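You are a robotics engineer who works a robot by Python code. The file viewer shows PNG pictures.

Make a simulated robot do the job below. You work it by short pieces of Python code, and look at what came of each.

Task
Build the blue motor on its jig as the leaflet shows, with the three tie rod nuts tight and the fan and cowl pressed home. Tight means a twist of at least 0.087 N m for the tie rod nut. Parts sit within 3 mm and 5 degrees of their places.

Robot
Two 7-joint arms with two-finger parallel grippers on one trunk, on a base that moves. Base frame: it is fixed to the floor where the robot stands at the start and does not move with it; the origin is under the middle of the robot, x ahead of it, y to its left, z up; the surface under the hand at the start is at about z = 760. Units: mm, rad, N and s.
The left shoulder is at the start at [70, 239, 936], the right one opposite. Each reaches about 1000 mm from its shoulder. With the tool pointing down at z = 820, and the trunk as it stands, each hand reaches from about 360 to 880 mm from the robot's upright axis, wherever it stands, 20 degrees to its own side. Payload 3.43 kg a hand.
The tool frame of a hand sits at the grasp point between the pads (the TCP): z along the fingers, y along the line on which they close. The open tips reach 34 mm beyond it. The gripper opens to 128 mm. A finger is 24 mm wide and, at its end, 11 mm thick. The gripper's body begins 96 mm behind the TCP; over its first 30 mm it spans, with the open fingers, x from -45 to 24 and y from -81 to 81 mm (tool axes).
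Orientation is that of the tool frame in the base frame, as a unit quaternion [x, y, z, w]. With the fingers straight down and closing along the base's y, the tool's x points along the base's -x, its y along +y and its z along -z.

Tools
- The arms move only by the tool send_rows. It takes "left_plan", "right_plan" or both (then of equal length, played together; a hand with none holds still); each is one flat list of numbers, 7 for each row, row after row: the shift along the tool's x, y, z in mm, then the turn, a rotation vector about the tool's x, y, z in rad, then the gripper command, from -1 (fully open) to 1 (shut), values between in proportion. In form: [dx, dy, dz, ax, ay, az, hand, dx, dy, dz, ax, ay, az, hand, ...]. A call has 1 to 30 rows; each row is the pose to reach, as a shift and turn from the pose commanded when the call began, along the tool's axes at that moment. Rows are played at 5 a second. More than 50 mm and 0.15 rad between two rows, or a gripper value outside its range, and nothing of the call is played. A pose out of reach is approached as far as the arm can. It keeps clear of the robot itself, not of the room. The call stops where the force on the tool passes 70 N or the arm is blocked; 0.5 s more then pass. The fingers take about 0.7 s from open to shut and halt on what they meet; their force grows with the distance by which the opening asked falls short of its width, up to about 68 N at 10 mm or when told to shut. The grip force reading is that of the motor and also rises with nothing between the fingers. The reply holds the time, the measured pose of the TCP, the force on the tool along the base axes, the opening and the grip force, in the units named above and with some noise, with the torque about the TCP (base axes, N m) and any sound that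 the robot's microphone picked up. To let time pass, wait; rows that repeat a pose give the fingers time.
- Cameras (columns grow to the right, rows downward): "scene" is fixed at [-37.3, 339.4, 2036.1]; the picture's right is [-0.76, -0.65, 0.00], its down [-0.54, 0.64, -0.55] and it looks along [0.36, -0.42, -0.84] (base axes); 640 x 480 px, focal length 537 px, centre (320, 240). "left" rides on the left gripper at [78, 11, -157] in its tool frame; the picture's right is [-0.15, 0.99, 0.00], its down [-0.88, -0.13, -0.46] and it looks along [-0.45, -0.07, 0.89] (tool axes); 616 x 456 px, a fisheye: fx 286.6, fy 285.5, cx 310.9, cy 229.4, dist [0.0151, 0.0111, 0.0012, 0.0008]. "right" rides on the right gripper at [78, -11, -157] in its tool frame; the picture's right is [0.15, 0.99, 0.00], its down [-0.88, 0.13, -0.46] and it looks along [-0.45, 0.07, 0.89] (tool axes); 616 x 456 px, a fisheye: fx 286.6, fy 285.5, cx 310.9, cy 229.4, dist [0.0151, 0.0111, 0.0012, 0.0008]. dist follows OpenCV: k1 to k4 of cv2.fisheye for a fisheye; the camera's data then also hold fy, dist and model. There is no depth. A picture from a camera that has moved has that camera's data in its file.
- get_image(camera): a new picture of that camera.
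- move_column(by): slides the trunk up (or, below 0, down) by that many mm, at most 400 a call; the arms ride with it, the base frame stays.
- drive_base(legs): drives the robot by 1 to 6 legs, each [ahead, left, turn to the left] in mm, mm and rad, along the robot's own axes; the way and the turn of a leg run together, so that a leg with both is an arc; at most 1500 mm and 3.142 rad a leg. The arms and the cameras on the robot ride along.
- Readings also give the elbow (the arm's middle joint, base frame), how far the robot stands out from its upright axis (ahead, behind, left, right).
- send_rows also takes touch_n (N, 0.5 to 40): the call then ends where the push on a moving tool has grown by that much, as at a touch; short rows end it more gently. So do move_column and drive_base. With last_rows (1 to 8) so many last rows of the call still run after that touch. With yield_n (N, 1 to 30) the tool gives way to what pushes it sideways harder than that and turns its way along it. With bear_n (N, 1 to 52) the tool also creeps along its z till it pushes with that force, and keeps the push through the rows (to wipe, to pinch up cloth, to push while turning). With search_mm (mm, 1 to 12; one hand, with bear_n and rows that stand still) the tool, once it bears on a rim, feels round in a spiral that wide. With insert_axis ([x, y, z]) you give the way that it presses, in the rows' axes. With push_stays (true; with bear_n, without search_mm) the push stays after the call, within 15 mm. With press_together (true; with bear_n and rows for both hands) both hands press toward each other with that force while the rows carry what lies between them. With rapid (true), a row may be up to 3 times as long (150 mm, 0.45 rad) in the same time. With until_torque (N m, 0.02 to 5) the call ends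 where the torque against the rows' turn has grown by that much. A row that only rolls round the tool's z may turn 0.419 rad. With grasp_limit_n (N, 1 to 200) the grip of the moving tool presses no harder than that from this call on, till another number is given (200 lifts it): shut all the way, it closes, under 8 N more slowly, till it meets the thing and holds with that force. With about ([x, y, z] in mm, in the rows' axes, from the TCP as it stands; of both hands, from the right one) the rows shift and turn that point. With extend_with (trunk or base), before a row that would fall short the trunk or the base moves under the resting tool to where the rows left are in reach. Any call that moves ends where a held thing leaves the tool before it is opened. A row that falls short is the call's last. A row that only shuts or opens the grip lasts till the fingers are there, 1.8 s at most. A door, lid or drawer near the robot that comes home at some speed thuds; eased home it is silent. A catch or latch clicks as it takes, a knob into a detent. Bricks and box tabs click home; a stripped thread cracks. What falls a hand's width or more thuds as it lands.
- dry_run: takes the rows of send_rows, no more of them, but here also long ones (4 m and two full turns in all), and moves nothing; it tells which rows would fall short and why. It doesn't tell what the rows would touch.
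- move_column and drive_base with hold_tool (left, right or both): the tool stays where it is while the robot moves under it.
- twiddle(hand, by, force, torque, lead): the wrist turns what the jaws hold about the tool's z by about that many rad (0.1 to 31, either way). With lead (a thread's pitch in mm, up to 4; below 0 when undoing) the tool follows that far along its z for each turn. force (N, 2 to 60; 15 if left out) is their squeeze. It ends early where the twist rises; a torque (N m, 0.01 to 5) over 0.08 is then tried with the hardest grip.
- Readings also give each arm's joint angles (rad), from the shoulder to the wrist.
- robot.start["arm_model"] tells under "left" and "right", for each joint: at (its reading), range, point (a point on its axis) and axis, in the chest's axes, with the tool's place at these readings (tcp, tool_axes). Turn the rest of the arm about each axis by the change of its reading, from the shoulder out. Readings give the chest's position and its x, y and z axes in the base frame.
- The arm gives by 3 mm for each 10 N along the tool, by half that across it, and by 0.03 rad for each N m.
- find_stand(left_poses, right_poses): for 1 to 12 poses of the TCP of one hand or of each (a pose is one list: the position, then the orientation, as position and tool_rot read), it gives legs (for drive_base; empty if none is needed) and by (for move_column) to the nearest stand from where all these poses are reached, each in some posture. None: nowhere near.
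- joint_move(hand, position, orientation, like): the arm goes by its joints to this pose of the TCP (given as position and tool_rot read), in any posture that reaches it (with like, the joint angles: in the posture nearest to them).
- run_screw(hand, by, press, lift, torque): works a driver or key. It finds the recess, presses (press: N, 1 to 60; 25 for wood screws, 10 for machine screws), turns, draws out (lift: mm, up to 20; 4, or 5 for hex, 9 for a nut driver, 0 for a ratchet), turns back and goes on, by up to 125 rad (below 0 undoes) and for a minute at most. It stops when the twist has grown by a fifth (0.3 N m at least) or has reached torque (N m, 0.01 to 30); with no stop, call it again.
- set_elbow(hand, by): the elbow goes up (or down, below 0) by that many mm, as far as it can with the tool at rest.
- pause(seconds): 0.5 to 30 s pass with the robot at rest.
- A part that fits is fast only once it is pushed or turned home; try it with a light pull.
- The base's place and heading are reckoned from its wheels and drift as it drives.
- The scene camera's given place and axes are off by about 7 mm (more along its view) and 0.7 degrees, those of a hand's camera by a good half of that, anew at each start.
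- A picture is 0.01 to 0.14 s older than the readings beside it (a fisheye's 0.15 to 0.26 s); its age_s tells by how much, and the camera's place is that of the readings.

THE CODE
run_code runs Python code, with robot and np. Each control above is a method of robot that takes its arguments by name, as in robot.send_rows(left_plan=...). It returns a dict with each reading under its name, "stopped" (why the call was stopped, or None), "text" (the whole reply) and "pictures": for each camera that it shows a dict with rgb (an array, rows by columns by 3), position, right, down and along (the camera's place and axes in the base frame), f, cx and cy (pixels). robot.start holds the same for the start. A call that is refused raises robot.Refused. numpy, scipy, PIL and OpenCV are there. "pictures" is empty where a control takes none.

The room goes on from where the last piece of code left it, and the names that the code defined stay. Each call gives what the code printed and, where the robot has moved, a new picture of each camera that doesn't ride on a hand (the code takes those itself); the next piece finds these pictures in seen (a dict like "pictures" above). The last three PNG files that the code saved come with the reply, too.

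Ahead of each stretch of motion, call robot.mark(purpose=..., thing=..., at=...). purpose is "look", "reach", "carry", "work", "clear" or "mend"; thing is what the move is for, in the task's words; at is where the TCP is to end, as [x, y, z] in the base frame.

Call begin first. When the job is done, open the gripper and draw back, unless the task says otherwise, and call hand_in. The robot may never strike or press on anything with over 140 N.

Request:
begin()

```text
The code runs in /workdir/runs/start0.
time_s: 0.0
left_position: [674.1, 83.2, 1133.6]
left_tool_rot: [-0.001, 1.0, 0.0, 0.0]
left_wrist_force: [-0.5, 0.1, 0.9]
left_ft_torque: [0.01, 0.04, 0.02]
left_opening: 128.0
left_grip_force: 0.1
left_joint angles: [2.293, 0.0, -1.995, 0.513, 2.285, -2.005, 0.518]
left_elbow: [401.2, 209.8, 1210.7]
right_position: [426.2, -304.1, 1059.6]
right_tool_rot: [0.0, 1.0, 0.001, -0.001]
right_wrist_force: [-1.8, 0.4, 0.4]
right_ft_torque: [0.0, 0.01, -0.01]
right_opening: 128.1
right_grip_force: 0.1
right_joint angles: [2.339, 0.918, -1.524, 1.885, 2.265, -2.011, 1.14]
right_elbow: [275.7, -560.2, 1135.8]
trunk travel left (down, up): [-416.0, 524.0]
robot x, y, heading: [-0.6, -0.1, -0.003]
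stands out: [731.0, 299.0, 307.0, 636.0]
chest position: [4.1, -1.2, 936.0]
chest axes: [[1.0, 0.0, -0.0038], [0.0, 1.0, 0.0014], [0.0038, -0.0014, 1.0]]
at 0 s; pictures: scene
```

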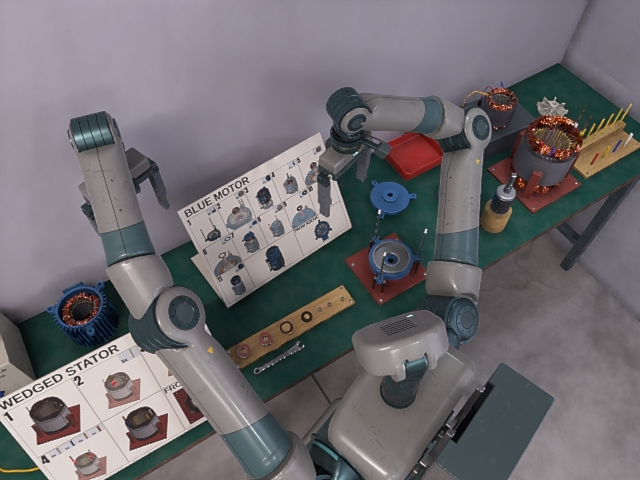

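```python
from PIL import Image
import cv2
print(robot.start.keys())
for c in ['scene','left','right']:
    r=robot.get_image(camera=c)
    p=r['pictures'][c]
    print(c,{k:v for k,v in p.items() if k!='rgb'})
    im=Image.fromarray(p['rgb']); im=im.resize((im.width*2,im.height*2),Image.LANCZOS); im.save(f'{c}0.png')
print(robot.start['arm_model'])
```

```text
dict_keys(['stopped', 'text', 'time_s', 'left_position', 'left_tool_rot', 'left_wrist_force', 'left_ft_torque', 'left_opening', 'left_grip_force', 'left_joint angles', 'left_elbow', 'right_position', 'right_tool_rot', 'right_wrist_force', 'right_ft_torque', 'right_opening', 'right_grip_force', 'right_joint angles', 'right_elbow', 'trunk travel left (down, up)', 'robot x, y, heading', 'stands out', 'chest position', 'chest axes', 'pictures', 'arm_model'])
scene {'position': array([ -37.3,  339.4, 2036.1]), 'right': array([-0.7613, -0.6484,  0.    ]), 'down': array([-0.5424,  0.6368, -0.548 ]), 'along': array([ 0.3553, -0.4172, -0.8365]), 'f': 536.8, 'cx': 320.0, 'cy': 240.0, 'age_s': 0.032}
left {'position': array([ 596.7,   95.5, 1291.5]), 'right': array([1.447e-01, 9.894e-01, 4.000e-04]), 'down': array([ 0.881 , -0.129 ,  0.4551]), 'along': array([ 0.4505, -0.0655, -0.8904]), 'f': 286.6, 'cx': 310.9, 'cy': 229.4, 'fy': 285.5, 'dist': array([0.0151, 0.0111, 0.0012, 0.0008]), 'model': 'fisheye', 'age_s': 0.248}
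right {'position': array([ 347.6, -313.2, 1217.1]), 'right': array([-1.462e-01,  9.893e-01, -2.000e-04]), 'down': array([0.8816, 0.1304, 0.4537]), 'along': array([ 0.4488,  0.0662, -0.8912]), 'f': 286.6, 'cx': 310.9, 'cy': 229.4, 'fy': 285.5, 'dist': array([0.0151, 0.0111, 0.0012, 0.0008]), 'model': 'fisheye', 'age_s': 0.222}
{'left': {'at': [2.29301, -0.00052, -1.99404, 0.51278, 2.28394, -2.00573, 0.51819], 'range': [[-1.15192, 2.96706], [-0.40143, 2.56563], [-2.56563, 2.56563], [0.03491, 2.51327], [-2.86234, 2.86234], [-2.00713, 2.00713], [-3.00197, 3.00197]], 'point': [[66.4, 164.6, 0.4], [66.4, 240.7, 0.3], [162.5, 240.8, 85.6], [395.6, 211.1, 274.7], [484.4, 188.9, 340.2], [664.2, 86.6, 438.3], [664.6, 86.5, 383.3]], 'axis': [[0.0, -1.0, 0.0014], [-0.664, 0.001, 0.7477], [-0.7477, -0.0005, -0.664], [0.6055, 0.4098, -0.6822], [-0.7852, 0.4471, -0.4284], [-0.494, -0.8695, -0.0018], [-0.0076, 0.0022, 1.0]], 'slides': [False, False, False, False, False, False, False], 'tcp': [666.0, 86.1, 202.3], 'tool_axes': [[-1.0, -0.0015, -0.0076], [-0.0015, 1.0, -0.0022], [0.0076, -0.0022, -1.0]]}, 'right': {'at': [2.33839, 0.91839, -1.52367, 1.88443, 2.26631, -2.01027, 1.13935], 'range': [[-1.15192, 2.96706], [-0.40143, 2.56563], [-2.56563, 2.56563], [0.03491, 2.51327], [-2.86234, 2.86234], [-2.00713, 2.00713], [-3.00197, 3.00197]], 'point': [[66.4, -162.0, 0.8], [66.4, -238.2, 0.9], [122.3, -340.2, 55.5], [270.3, -558.5, 201.9], [329.7, -488.5, 266.9], [415.7, -300.2, 364.6], [416.1, -300.3, 309.6]], 'axis': [[0.0, -1.0, 0.0014], [0.6972, -0.001, -0.7169], [0.4352, -0.7941, 0.4244], [-0.7233, -0.0277, 0.69], [0.3757, 0.8226, 0.4269], [0.9083, -0.4183, 0.0067], [0.0067, -0.0015, -1.0]], 'slides': [False, False, False, False, False, False, False], 'tcp': [417.3, -300.5, 128.6], 'tool_axes':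 [[-1.0, 0.0002, -0.0067], [0.0002, 1.0, -0.0015], [0.0067, -0.0015, -1.0]]}}
at 0 s; pictures: scene0.png, left0.png, right0.png
```

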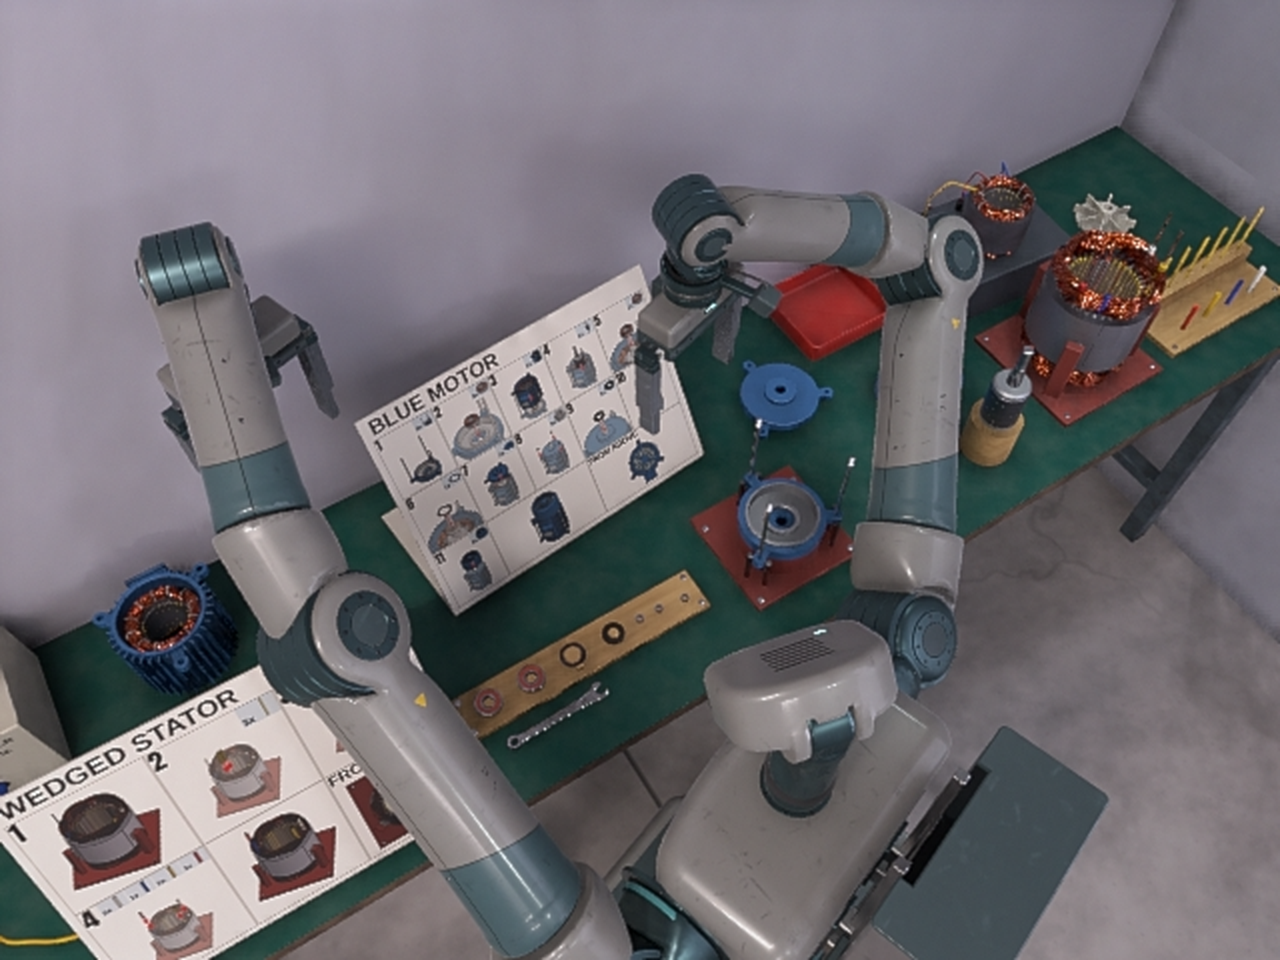

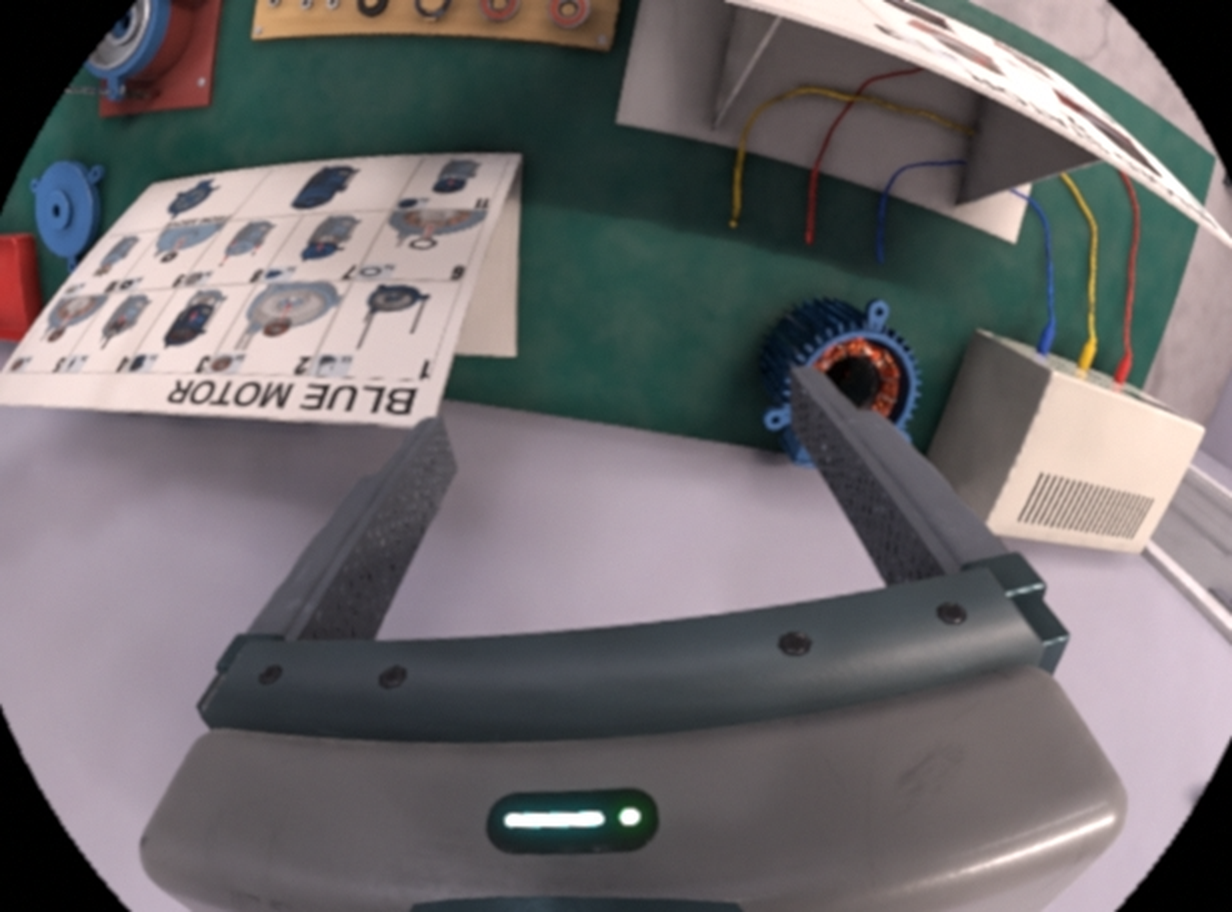

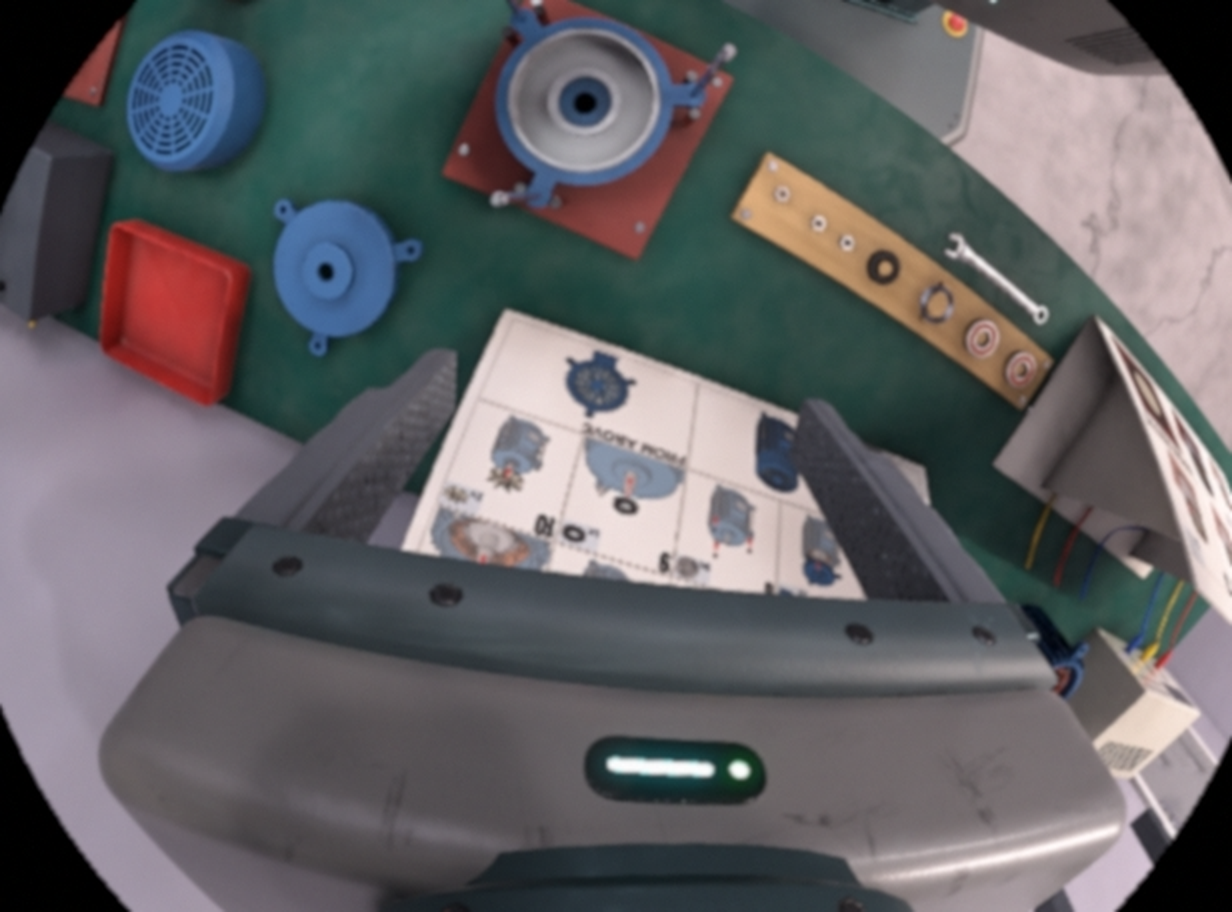

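```python
from scipy.spatial.transform import Rotation as Rot
import time
def grab(c,n=1):
    ps=[robot.get_image(camera=c)['pictures'][c] for i in range(n)]
    p=dict(ps[-1]); p['rgb']=np.mean([q['rgb'].astype(np.float32) for q in ps],0)
    for k in ['position','right','down','along']:
        p[k]=np.mean([q[k] for q in ps],0)
    p['name']=c
    return p
def camR(p):
    M=np.array([p['right'],p['down'],p['along']],float).T
    u,s,vt=np.linalg.svd(M); return u@vt
def proj(p,P):
    P=np.atleast_2d(np.array(P,float)); X=(P-p['position'])@camR(p)
    if p.get('model')=='fisheye':
        r=np.hypot(X[:,0],X[:,1]); th=np.arctan2(r,X[:,2]); k=p['dist']
        td=th*(1+k[0]*th**2+k[1]*th**4+k[2]*th**6+k[3]*th**8); s=td/np.maximum(r,1e-9)
        return np.c_[p['f']*X[:,0]*s+p['cx'],p['fy']*X[:,1]*s+p['cy']]
    return np.c_[p['f']*X[:,0]/X[:,2]+p['cx'],p['f']*X[:,1]/X[:,2]+p['cy']]
def ray(p,uv):
    uv=np.atleast_2d(np.array(uv,float))
    x=(uv[:,0]-p['cx'])/p['f']; y=(uv[:,1]-p['cy'])/p.get('fy',p['f'])
    if p.get('model')=='fisheye':
        td=np.hypot(x,y); th=td.copy(); k=p['dist']
        for i in range(20): th=td/(1+k[0]*th**2+k[1]*th**4+k[2]*th**6+k[3]*th**8)
        s=np.sin(th)/np.maximum(td,1e-9); d=np.c_[x*s,y*s,np.cos(th)]
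    else:
        d=np.c_[x,y,np.ones_like(x)]; d/=np.linalg.norm(d,axis=1)[:,None]
    return d@camR(p).T
def onz(p,uv,z):
    d=ray(p,uv); t=(z-p['position'][2])/d[:,2]; return p['position']+d*t[:,None]
def tri(*obs):
    A=np.zeros((3,3));b=np.zeros(3)
    for p,uv in obs:
        d=ray(p,uv)[0]; M=np.eye(3)-np.outer(d,d); A+=M; b+=M@p['position']
    X=np.linalg.solve(A,b)
    return X,[np.round(proj(p,X)[0]-np.array(uv),1) for p,uv in obs]
def save(a,name,s=1):
    im=Image.fromarray(np.clip(a,0,255).astype(np.uint8))
    if s!=1: im=im.resize((int(im.width*s),int(im.height*s)),Image.LANCZOS)
    im.save(name)
def crop(p,box,name,s=6,grid=10,gain=1.0,gamma=1.0,pts=None):
    x0,y0,x1,y1=box
    W=int((x1-x0)*s);H=int((y1-y0)*s)
    mx,my=np.meshgrid(x0+np.arange(W)/s,y0+np.arange(H)/s)
    a=cv2.remap(p['rgb'].astype(np.float32),mx.astype(np.float32),my.astype(np.float32),cv2.INTER_CUBIC)
    a=255*(np.clip(a*gain,0,255)/255)**gamma
    a=np.ascontiguousarray(a.astype(np.uint8))
    if grid:
        for x in range(int(np.ceil(x0/grid)*grid),int(x1),grid):
            X=int((x-x0)*s); cv2.line(a,(X,0),(X,8),(255,255,0),1); cv2.putText(a,str(x),(X+2,18),0,0.38,(255,255,0),1)
            for y in range(int(np.ceil(y0/grid)*grid),int(y1),grid):
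                cv2.circle(a,(X,int((y-y0)*s)),1,(255,255,0),-1)
        for y in range(int(np.ceil(y0/grid)*grid),int(y1),grid):
            Y=int((y-y0)*s); cv2.line(a,(0,Y),(8,Y),(255,255,0),1); cv2.putText(a,str(y),(10,Y+4),0,0.38,(255,255,0),1)
    if pts is not None:
        for u,v in pts:
            cv2.circle(a,(int(round((u-x0)*s)),int(round((v-y0)*s))),1,(0,255,0),-1)
    if name: Image.fromarray(a).save(name)
    return a
def plane_view(p,O,U,V,w,h,s):
    gx,gy=np.meshgrid(np.arange(int(w*s))/s,np.arange(int(h*s))/s)
    P=np.array(O)+gx.reshape(-1,1)*np.array(U)+gy.reshape(-1,1)*np.array(V)
    uv=proj(p,P).astype(np.float32)
    return cv2.remap(p['rgb'].astype(np.float32),uv[:,0].reshape(gx.shape),uv[:,1].reshape(gx.shape),cv2.INTER_CUBIC)
np.set_printoptions(precision=3,suppress=True,linewidth=150)
t=time.time()
S0=grab('scene',8);L0=grab('left',8);R0=grab('right',8)
print(time.time()-t)
crop(S0,(170,125,360,315),'a.png',s=6,grid=0)
a=crop(L0,(0,65,270,220),None,s=5,grid=0); save(a[::-1,::-1],'b.png')
a=crop(R0,(190,145,450,310),None,s=5,grid=0); save(a[::-1,::-1],'c.png')
```

```text
12.36160945892334
at 0 s; pictures: a.png, b.png, c.png
```

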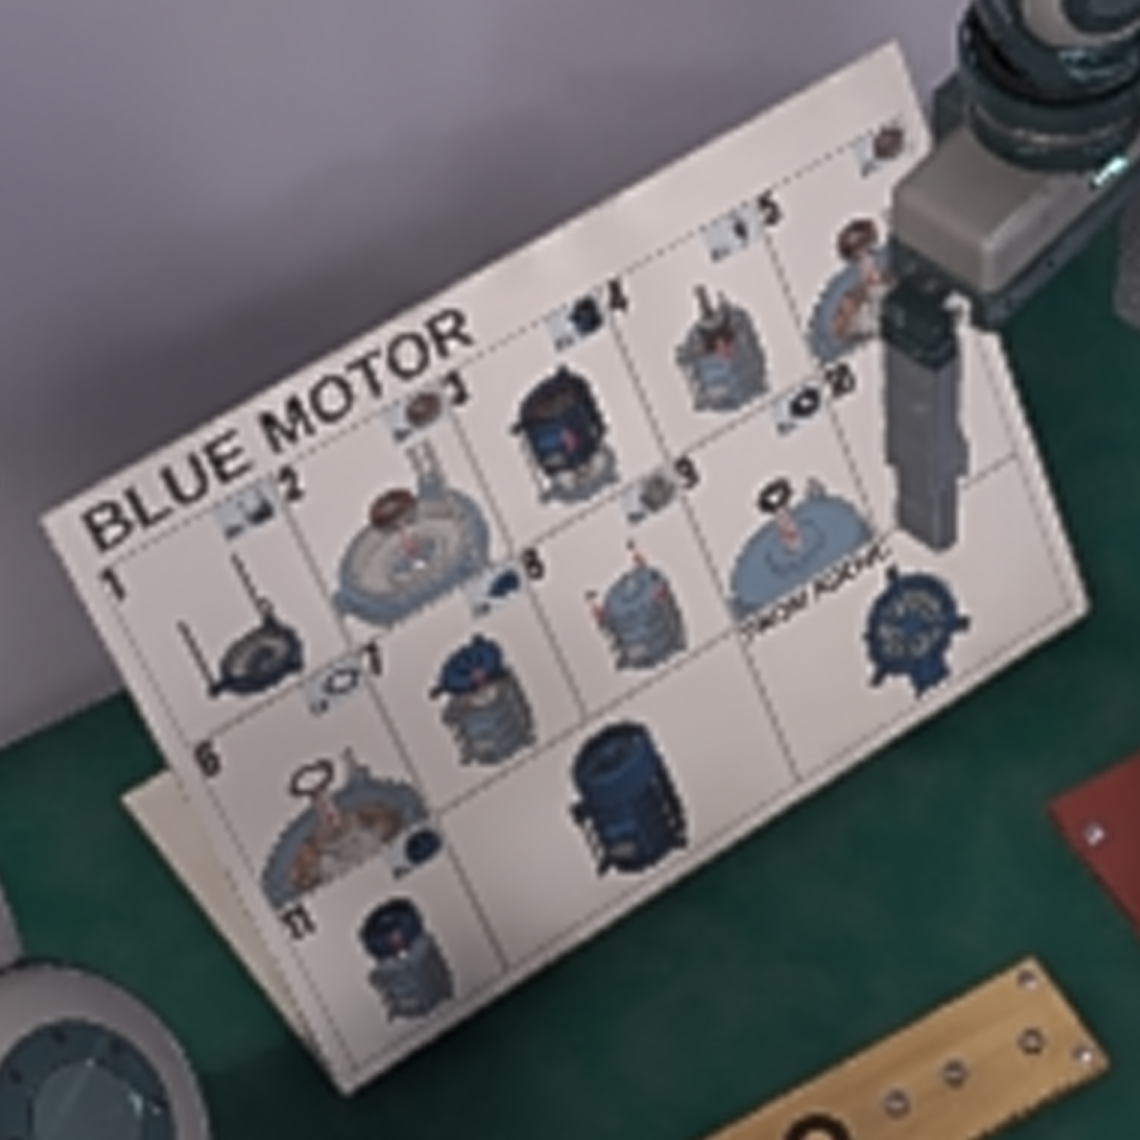

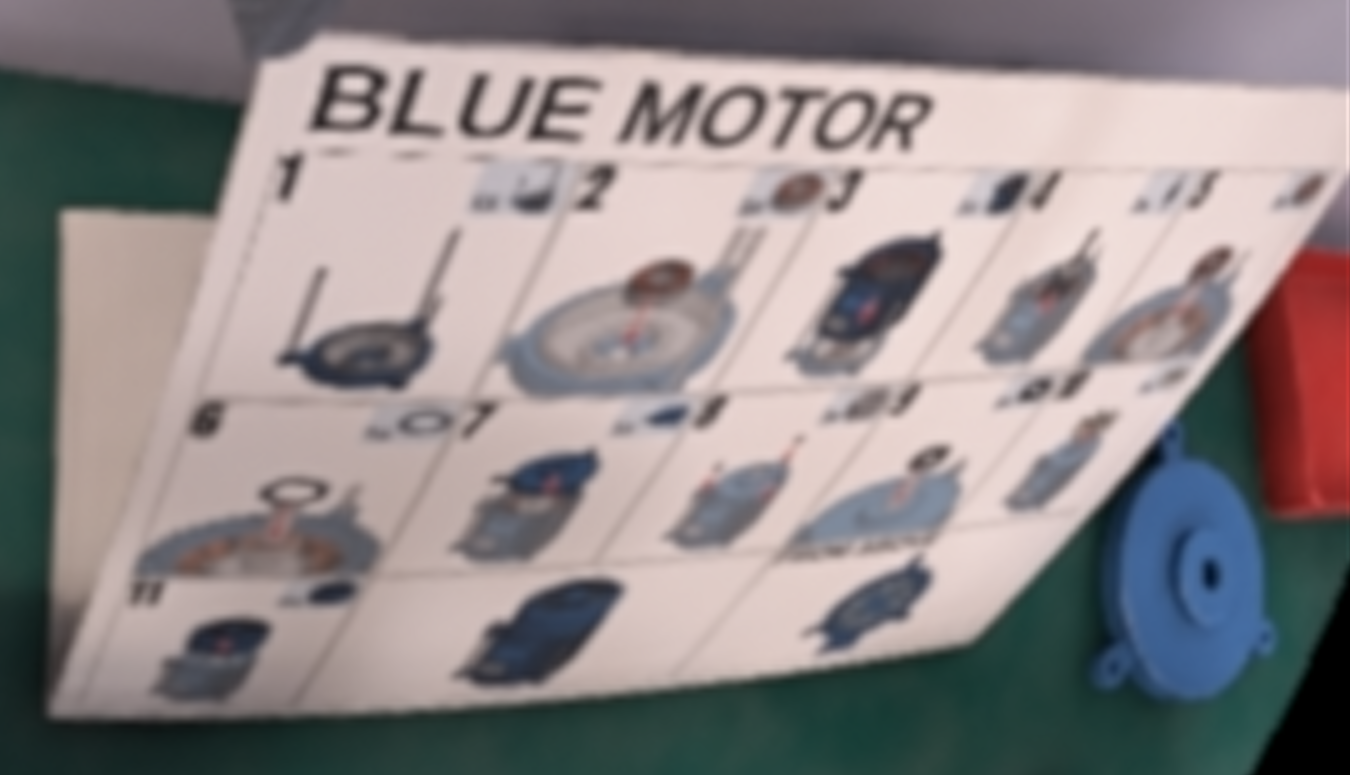

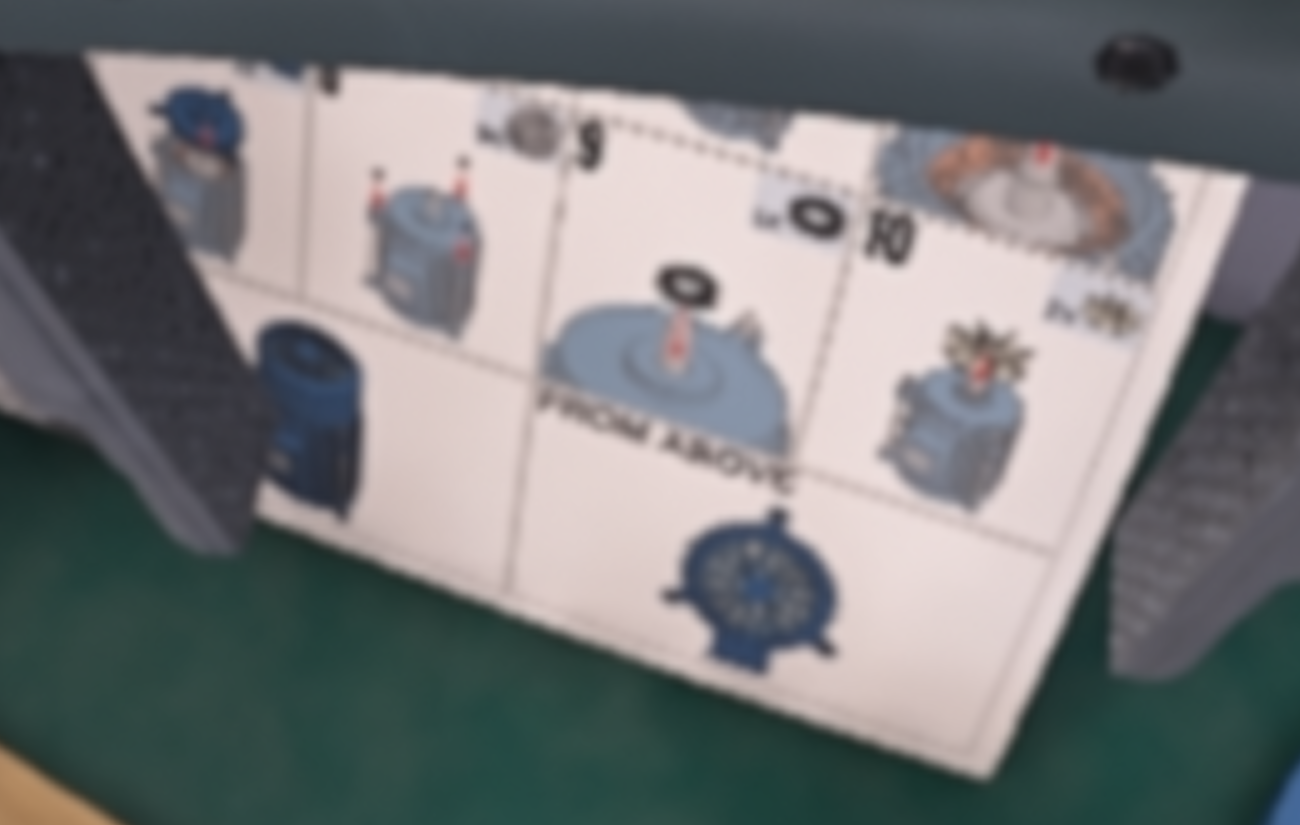

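```python
def topview(p,z,xr,yr,s,name=None,grid=100,gain=1,gamma=1,pts=None):
    # image up = +x, image left = +y
    a=plane_view(p,[xr[1],yr[1],z],[0,-1,0],[-1,0,0],yr[1]-yr[0],xr[1]-xr[0],s)
    a=255*(np.clip(a*gain,0,255)/255)**gamma
    a=np.ascontiguousarray(a.astype(np.uint8))
    if grid:
        xs=np.arange(np.ceil(xr[0]/grid)*grid,xr[1],grid); ys=np.arange(np.ceil(yr[0]/grid)*grid,yr[1],grid)
        for x in xs:
            Y=int(round((xr[1]-x)*s)); cv2.putText(a,str(int(x)),(2,Y+4),0,0.4,(255,255,0),1)
            for y in ys:
                cv2.drawMarker(a,(int(round((yr[1]-y)*s)),Y),(255,255,0),0,5,1)
        for y in ys:
            X=int(round((yr[1]-y)*s)); cv2.putText(a,str(int(y)),(X-14,12),0,0.4,(255,255,0),1)
    if pts is not None:
        for q in pts: cv2.circle(a,(int(round((yr[1]-q[1])*s)),int(round((xr[1]-q[0])*s))),1,(0,255,0),-1)
    if name: Image.fromarray(a).save(name)
    return a
topview(S0,760,(-200,1100),(-1400,800),0.7,'a.png',gamma=0.8)
crop(S0,(440,70,640,250),'b.png',s=6,gamma=0.8)
crop(S0,(40,265,140,365),'c.png',s=10,gamma=0.7)
```

```text
at 0 s; pictures: a.png, b.png, c.png
```

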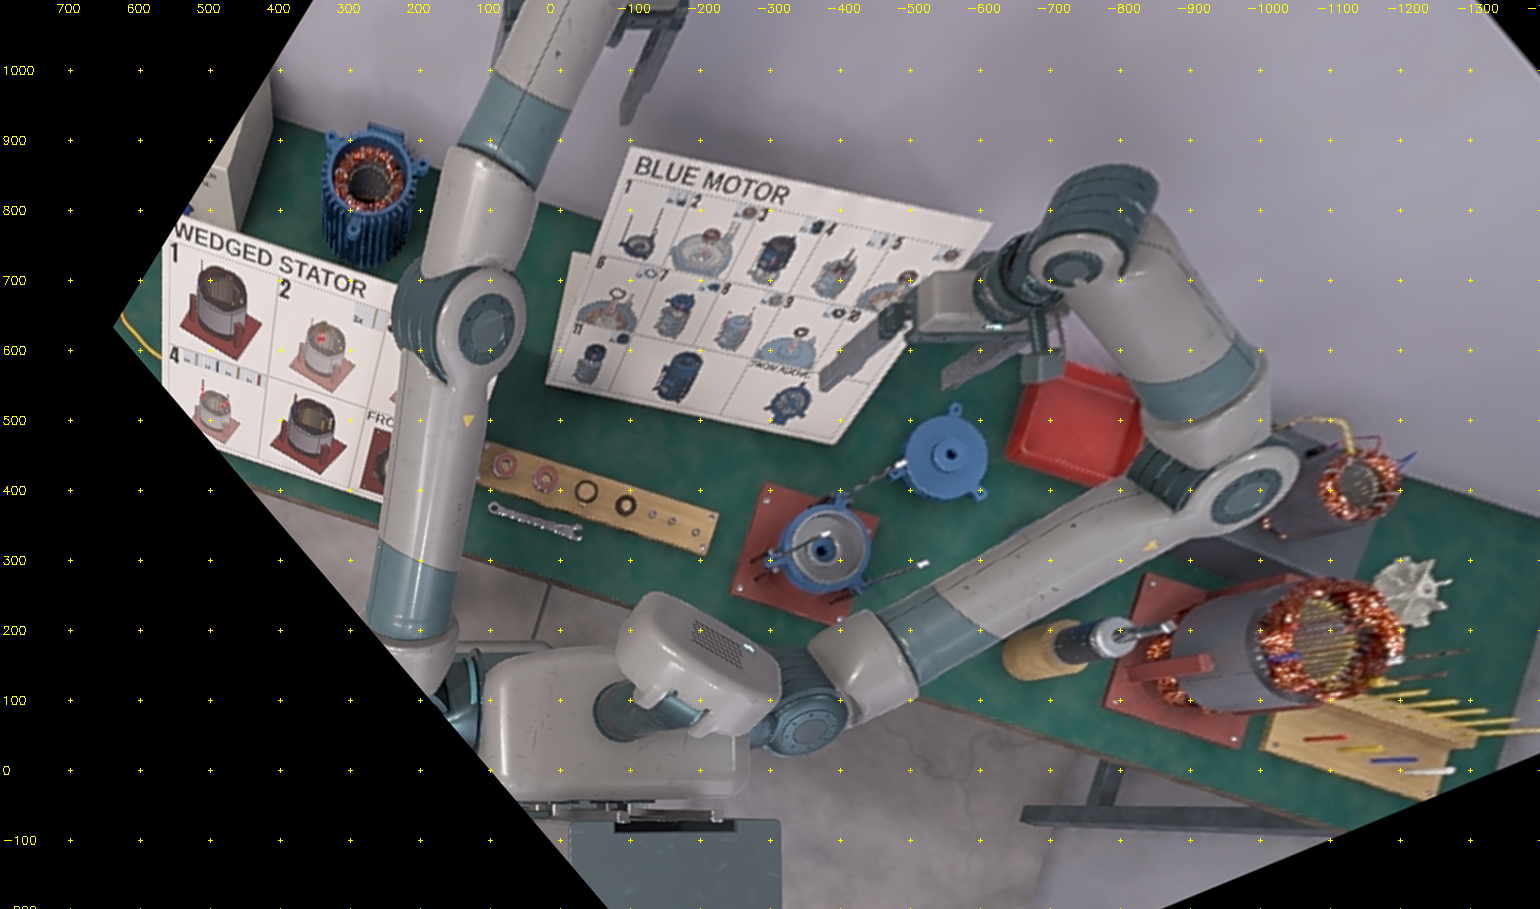

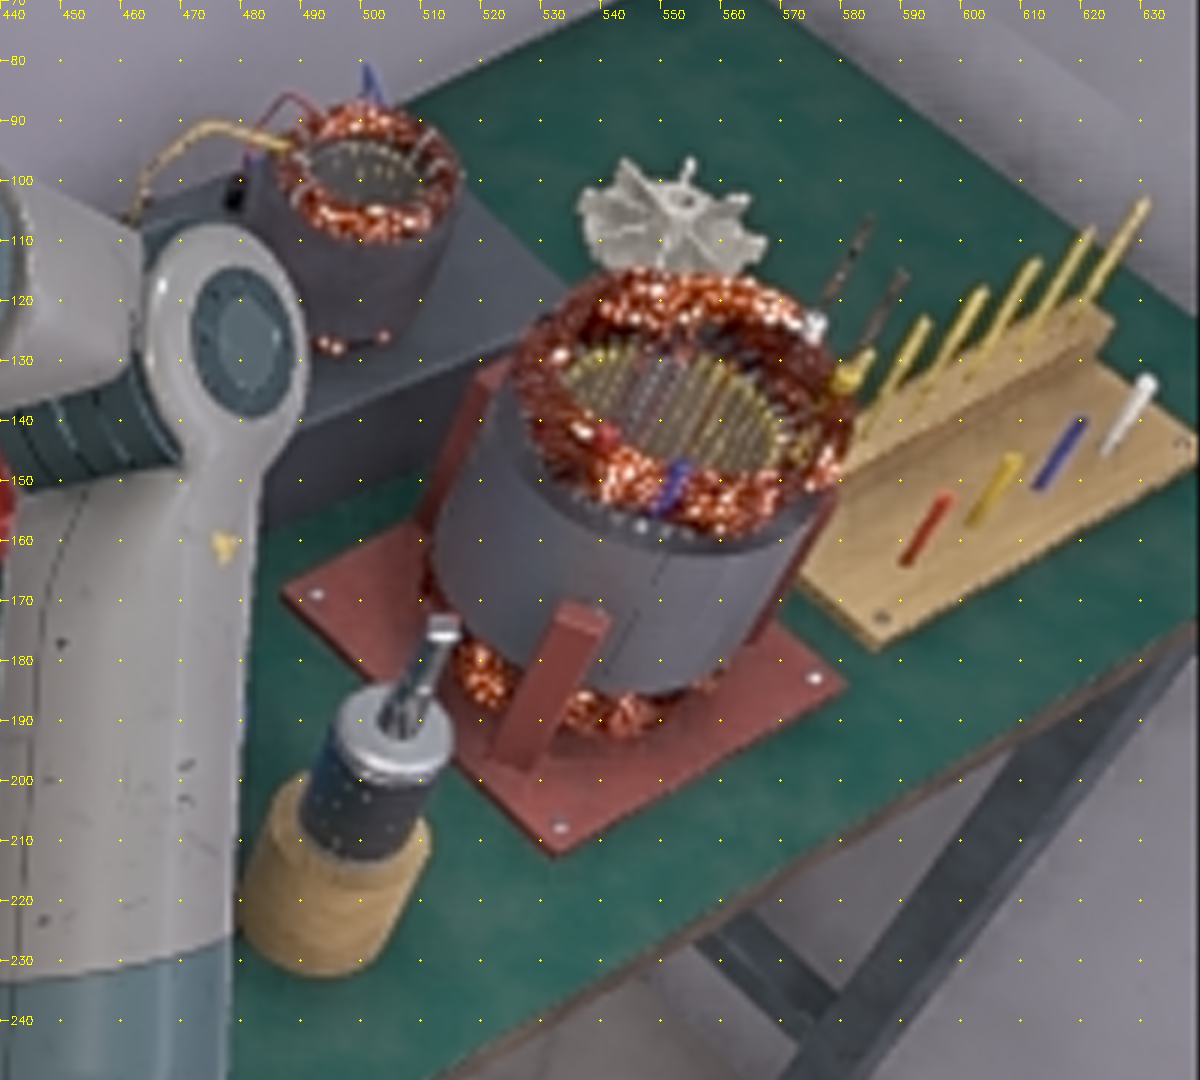

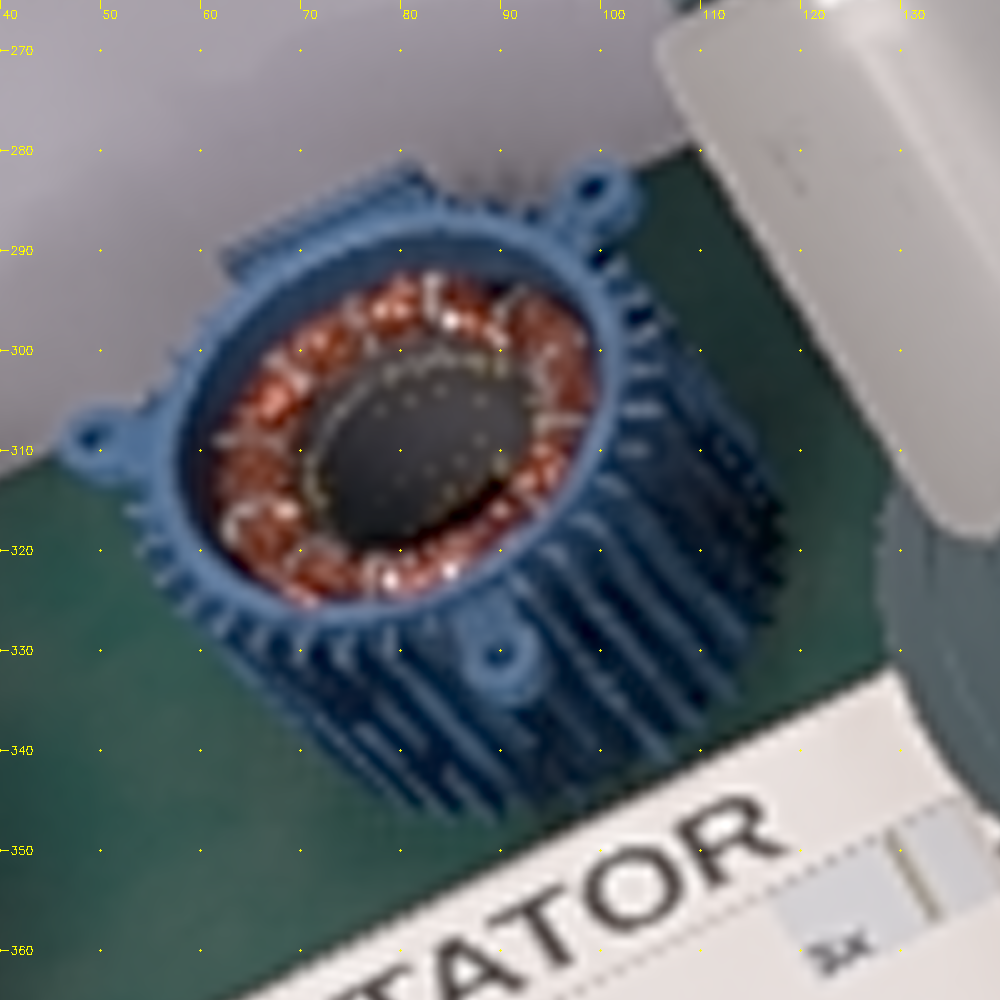

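```python
crop(S0,(335,170,445,310),'a.png',s=8,gamma=0.8)
crop(R0,(210,0,380,140),'b.png',s=7,gamma=0.9)
crop(R0,(355,65,545,215),'c.png',s=7,gamma=1)
```

```text
at 0 s; pictures: a.png, b.png, c.png
```

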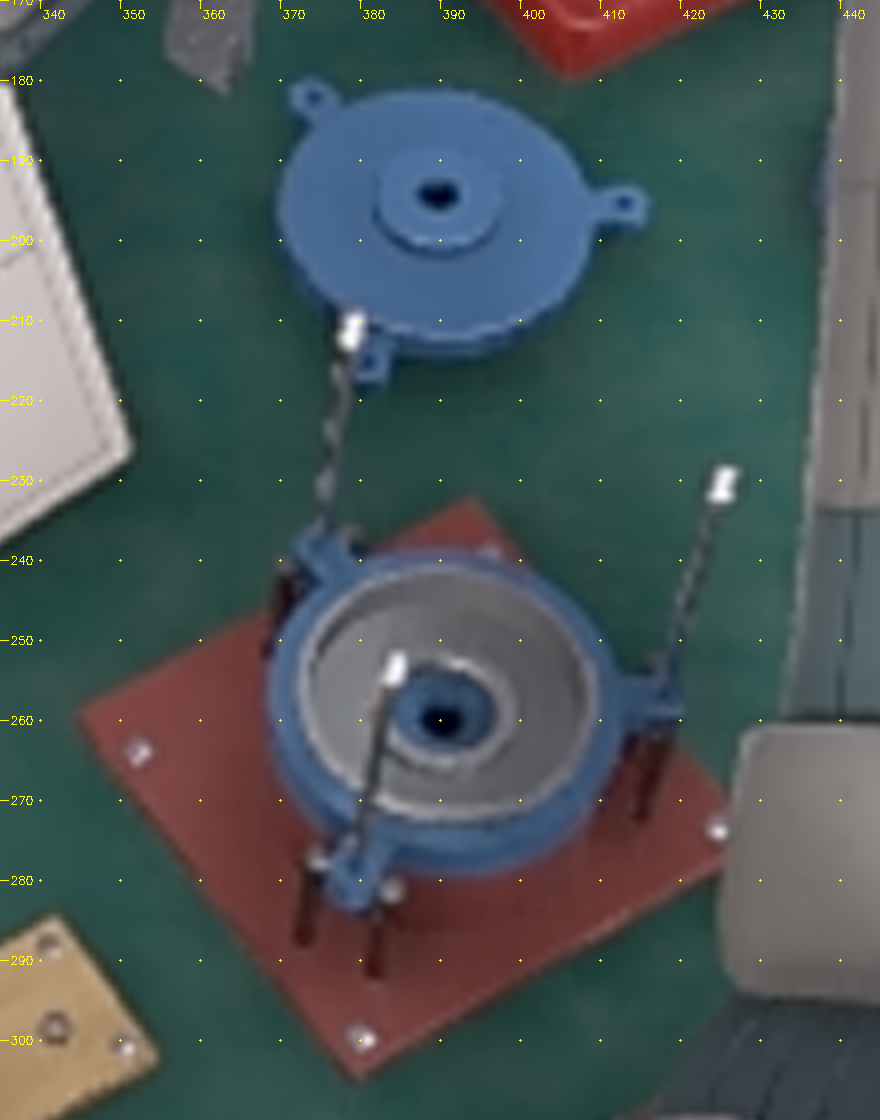

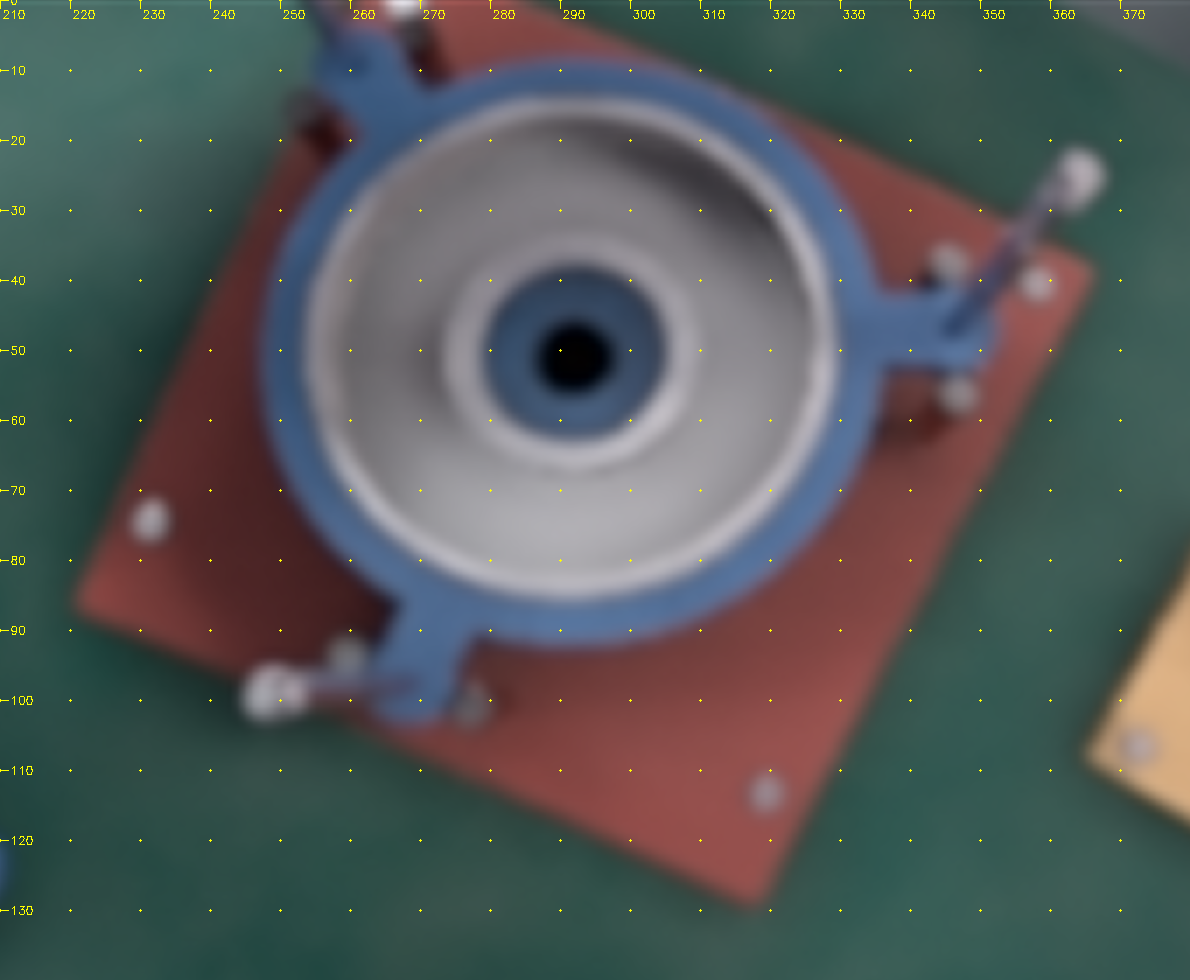

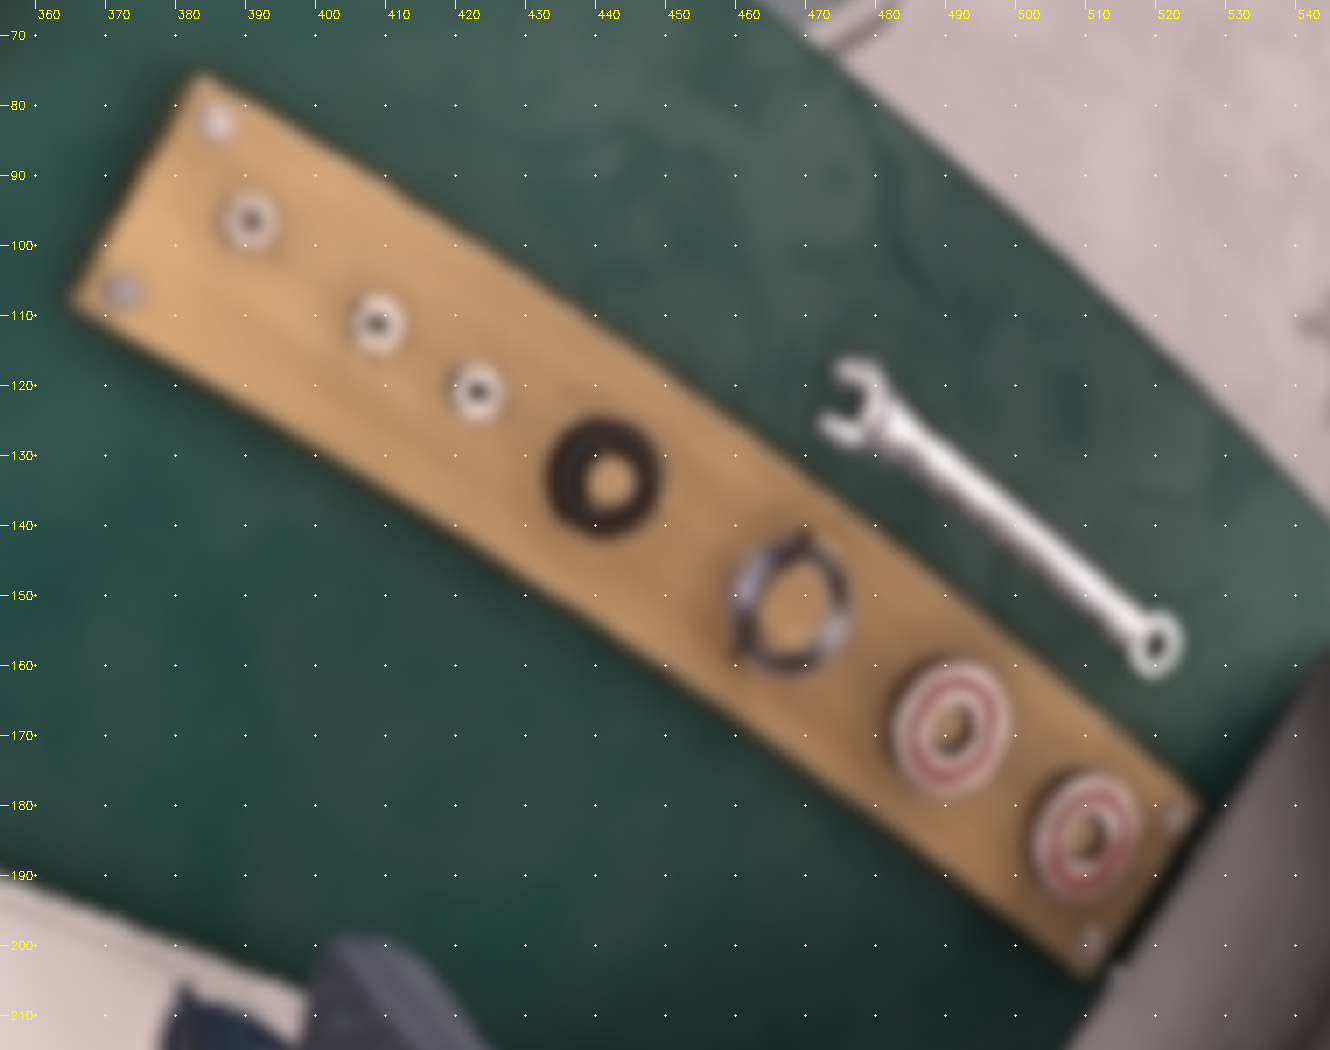

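```python
crop(L0,(0,0,330,140),'a.png',s=4.5,gamma=0.8)
crop(S0,(215,275,365,385),'b.png',s=8,gamma=0.9)
crop(R0,(40,0,220,210),'c.png',s=5.5,gamma=1)
```

```text
at 0 s; pictures: a.png, b.png, c.png
```

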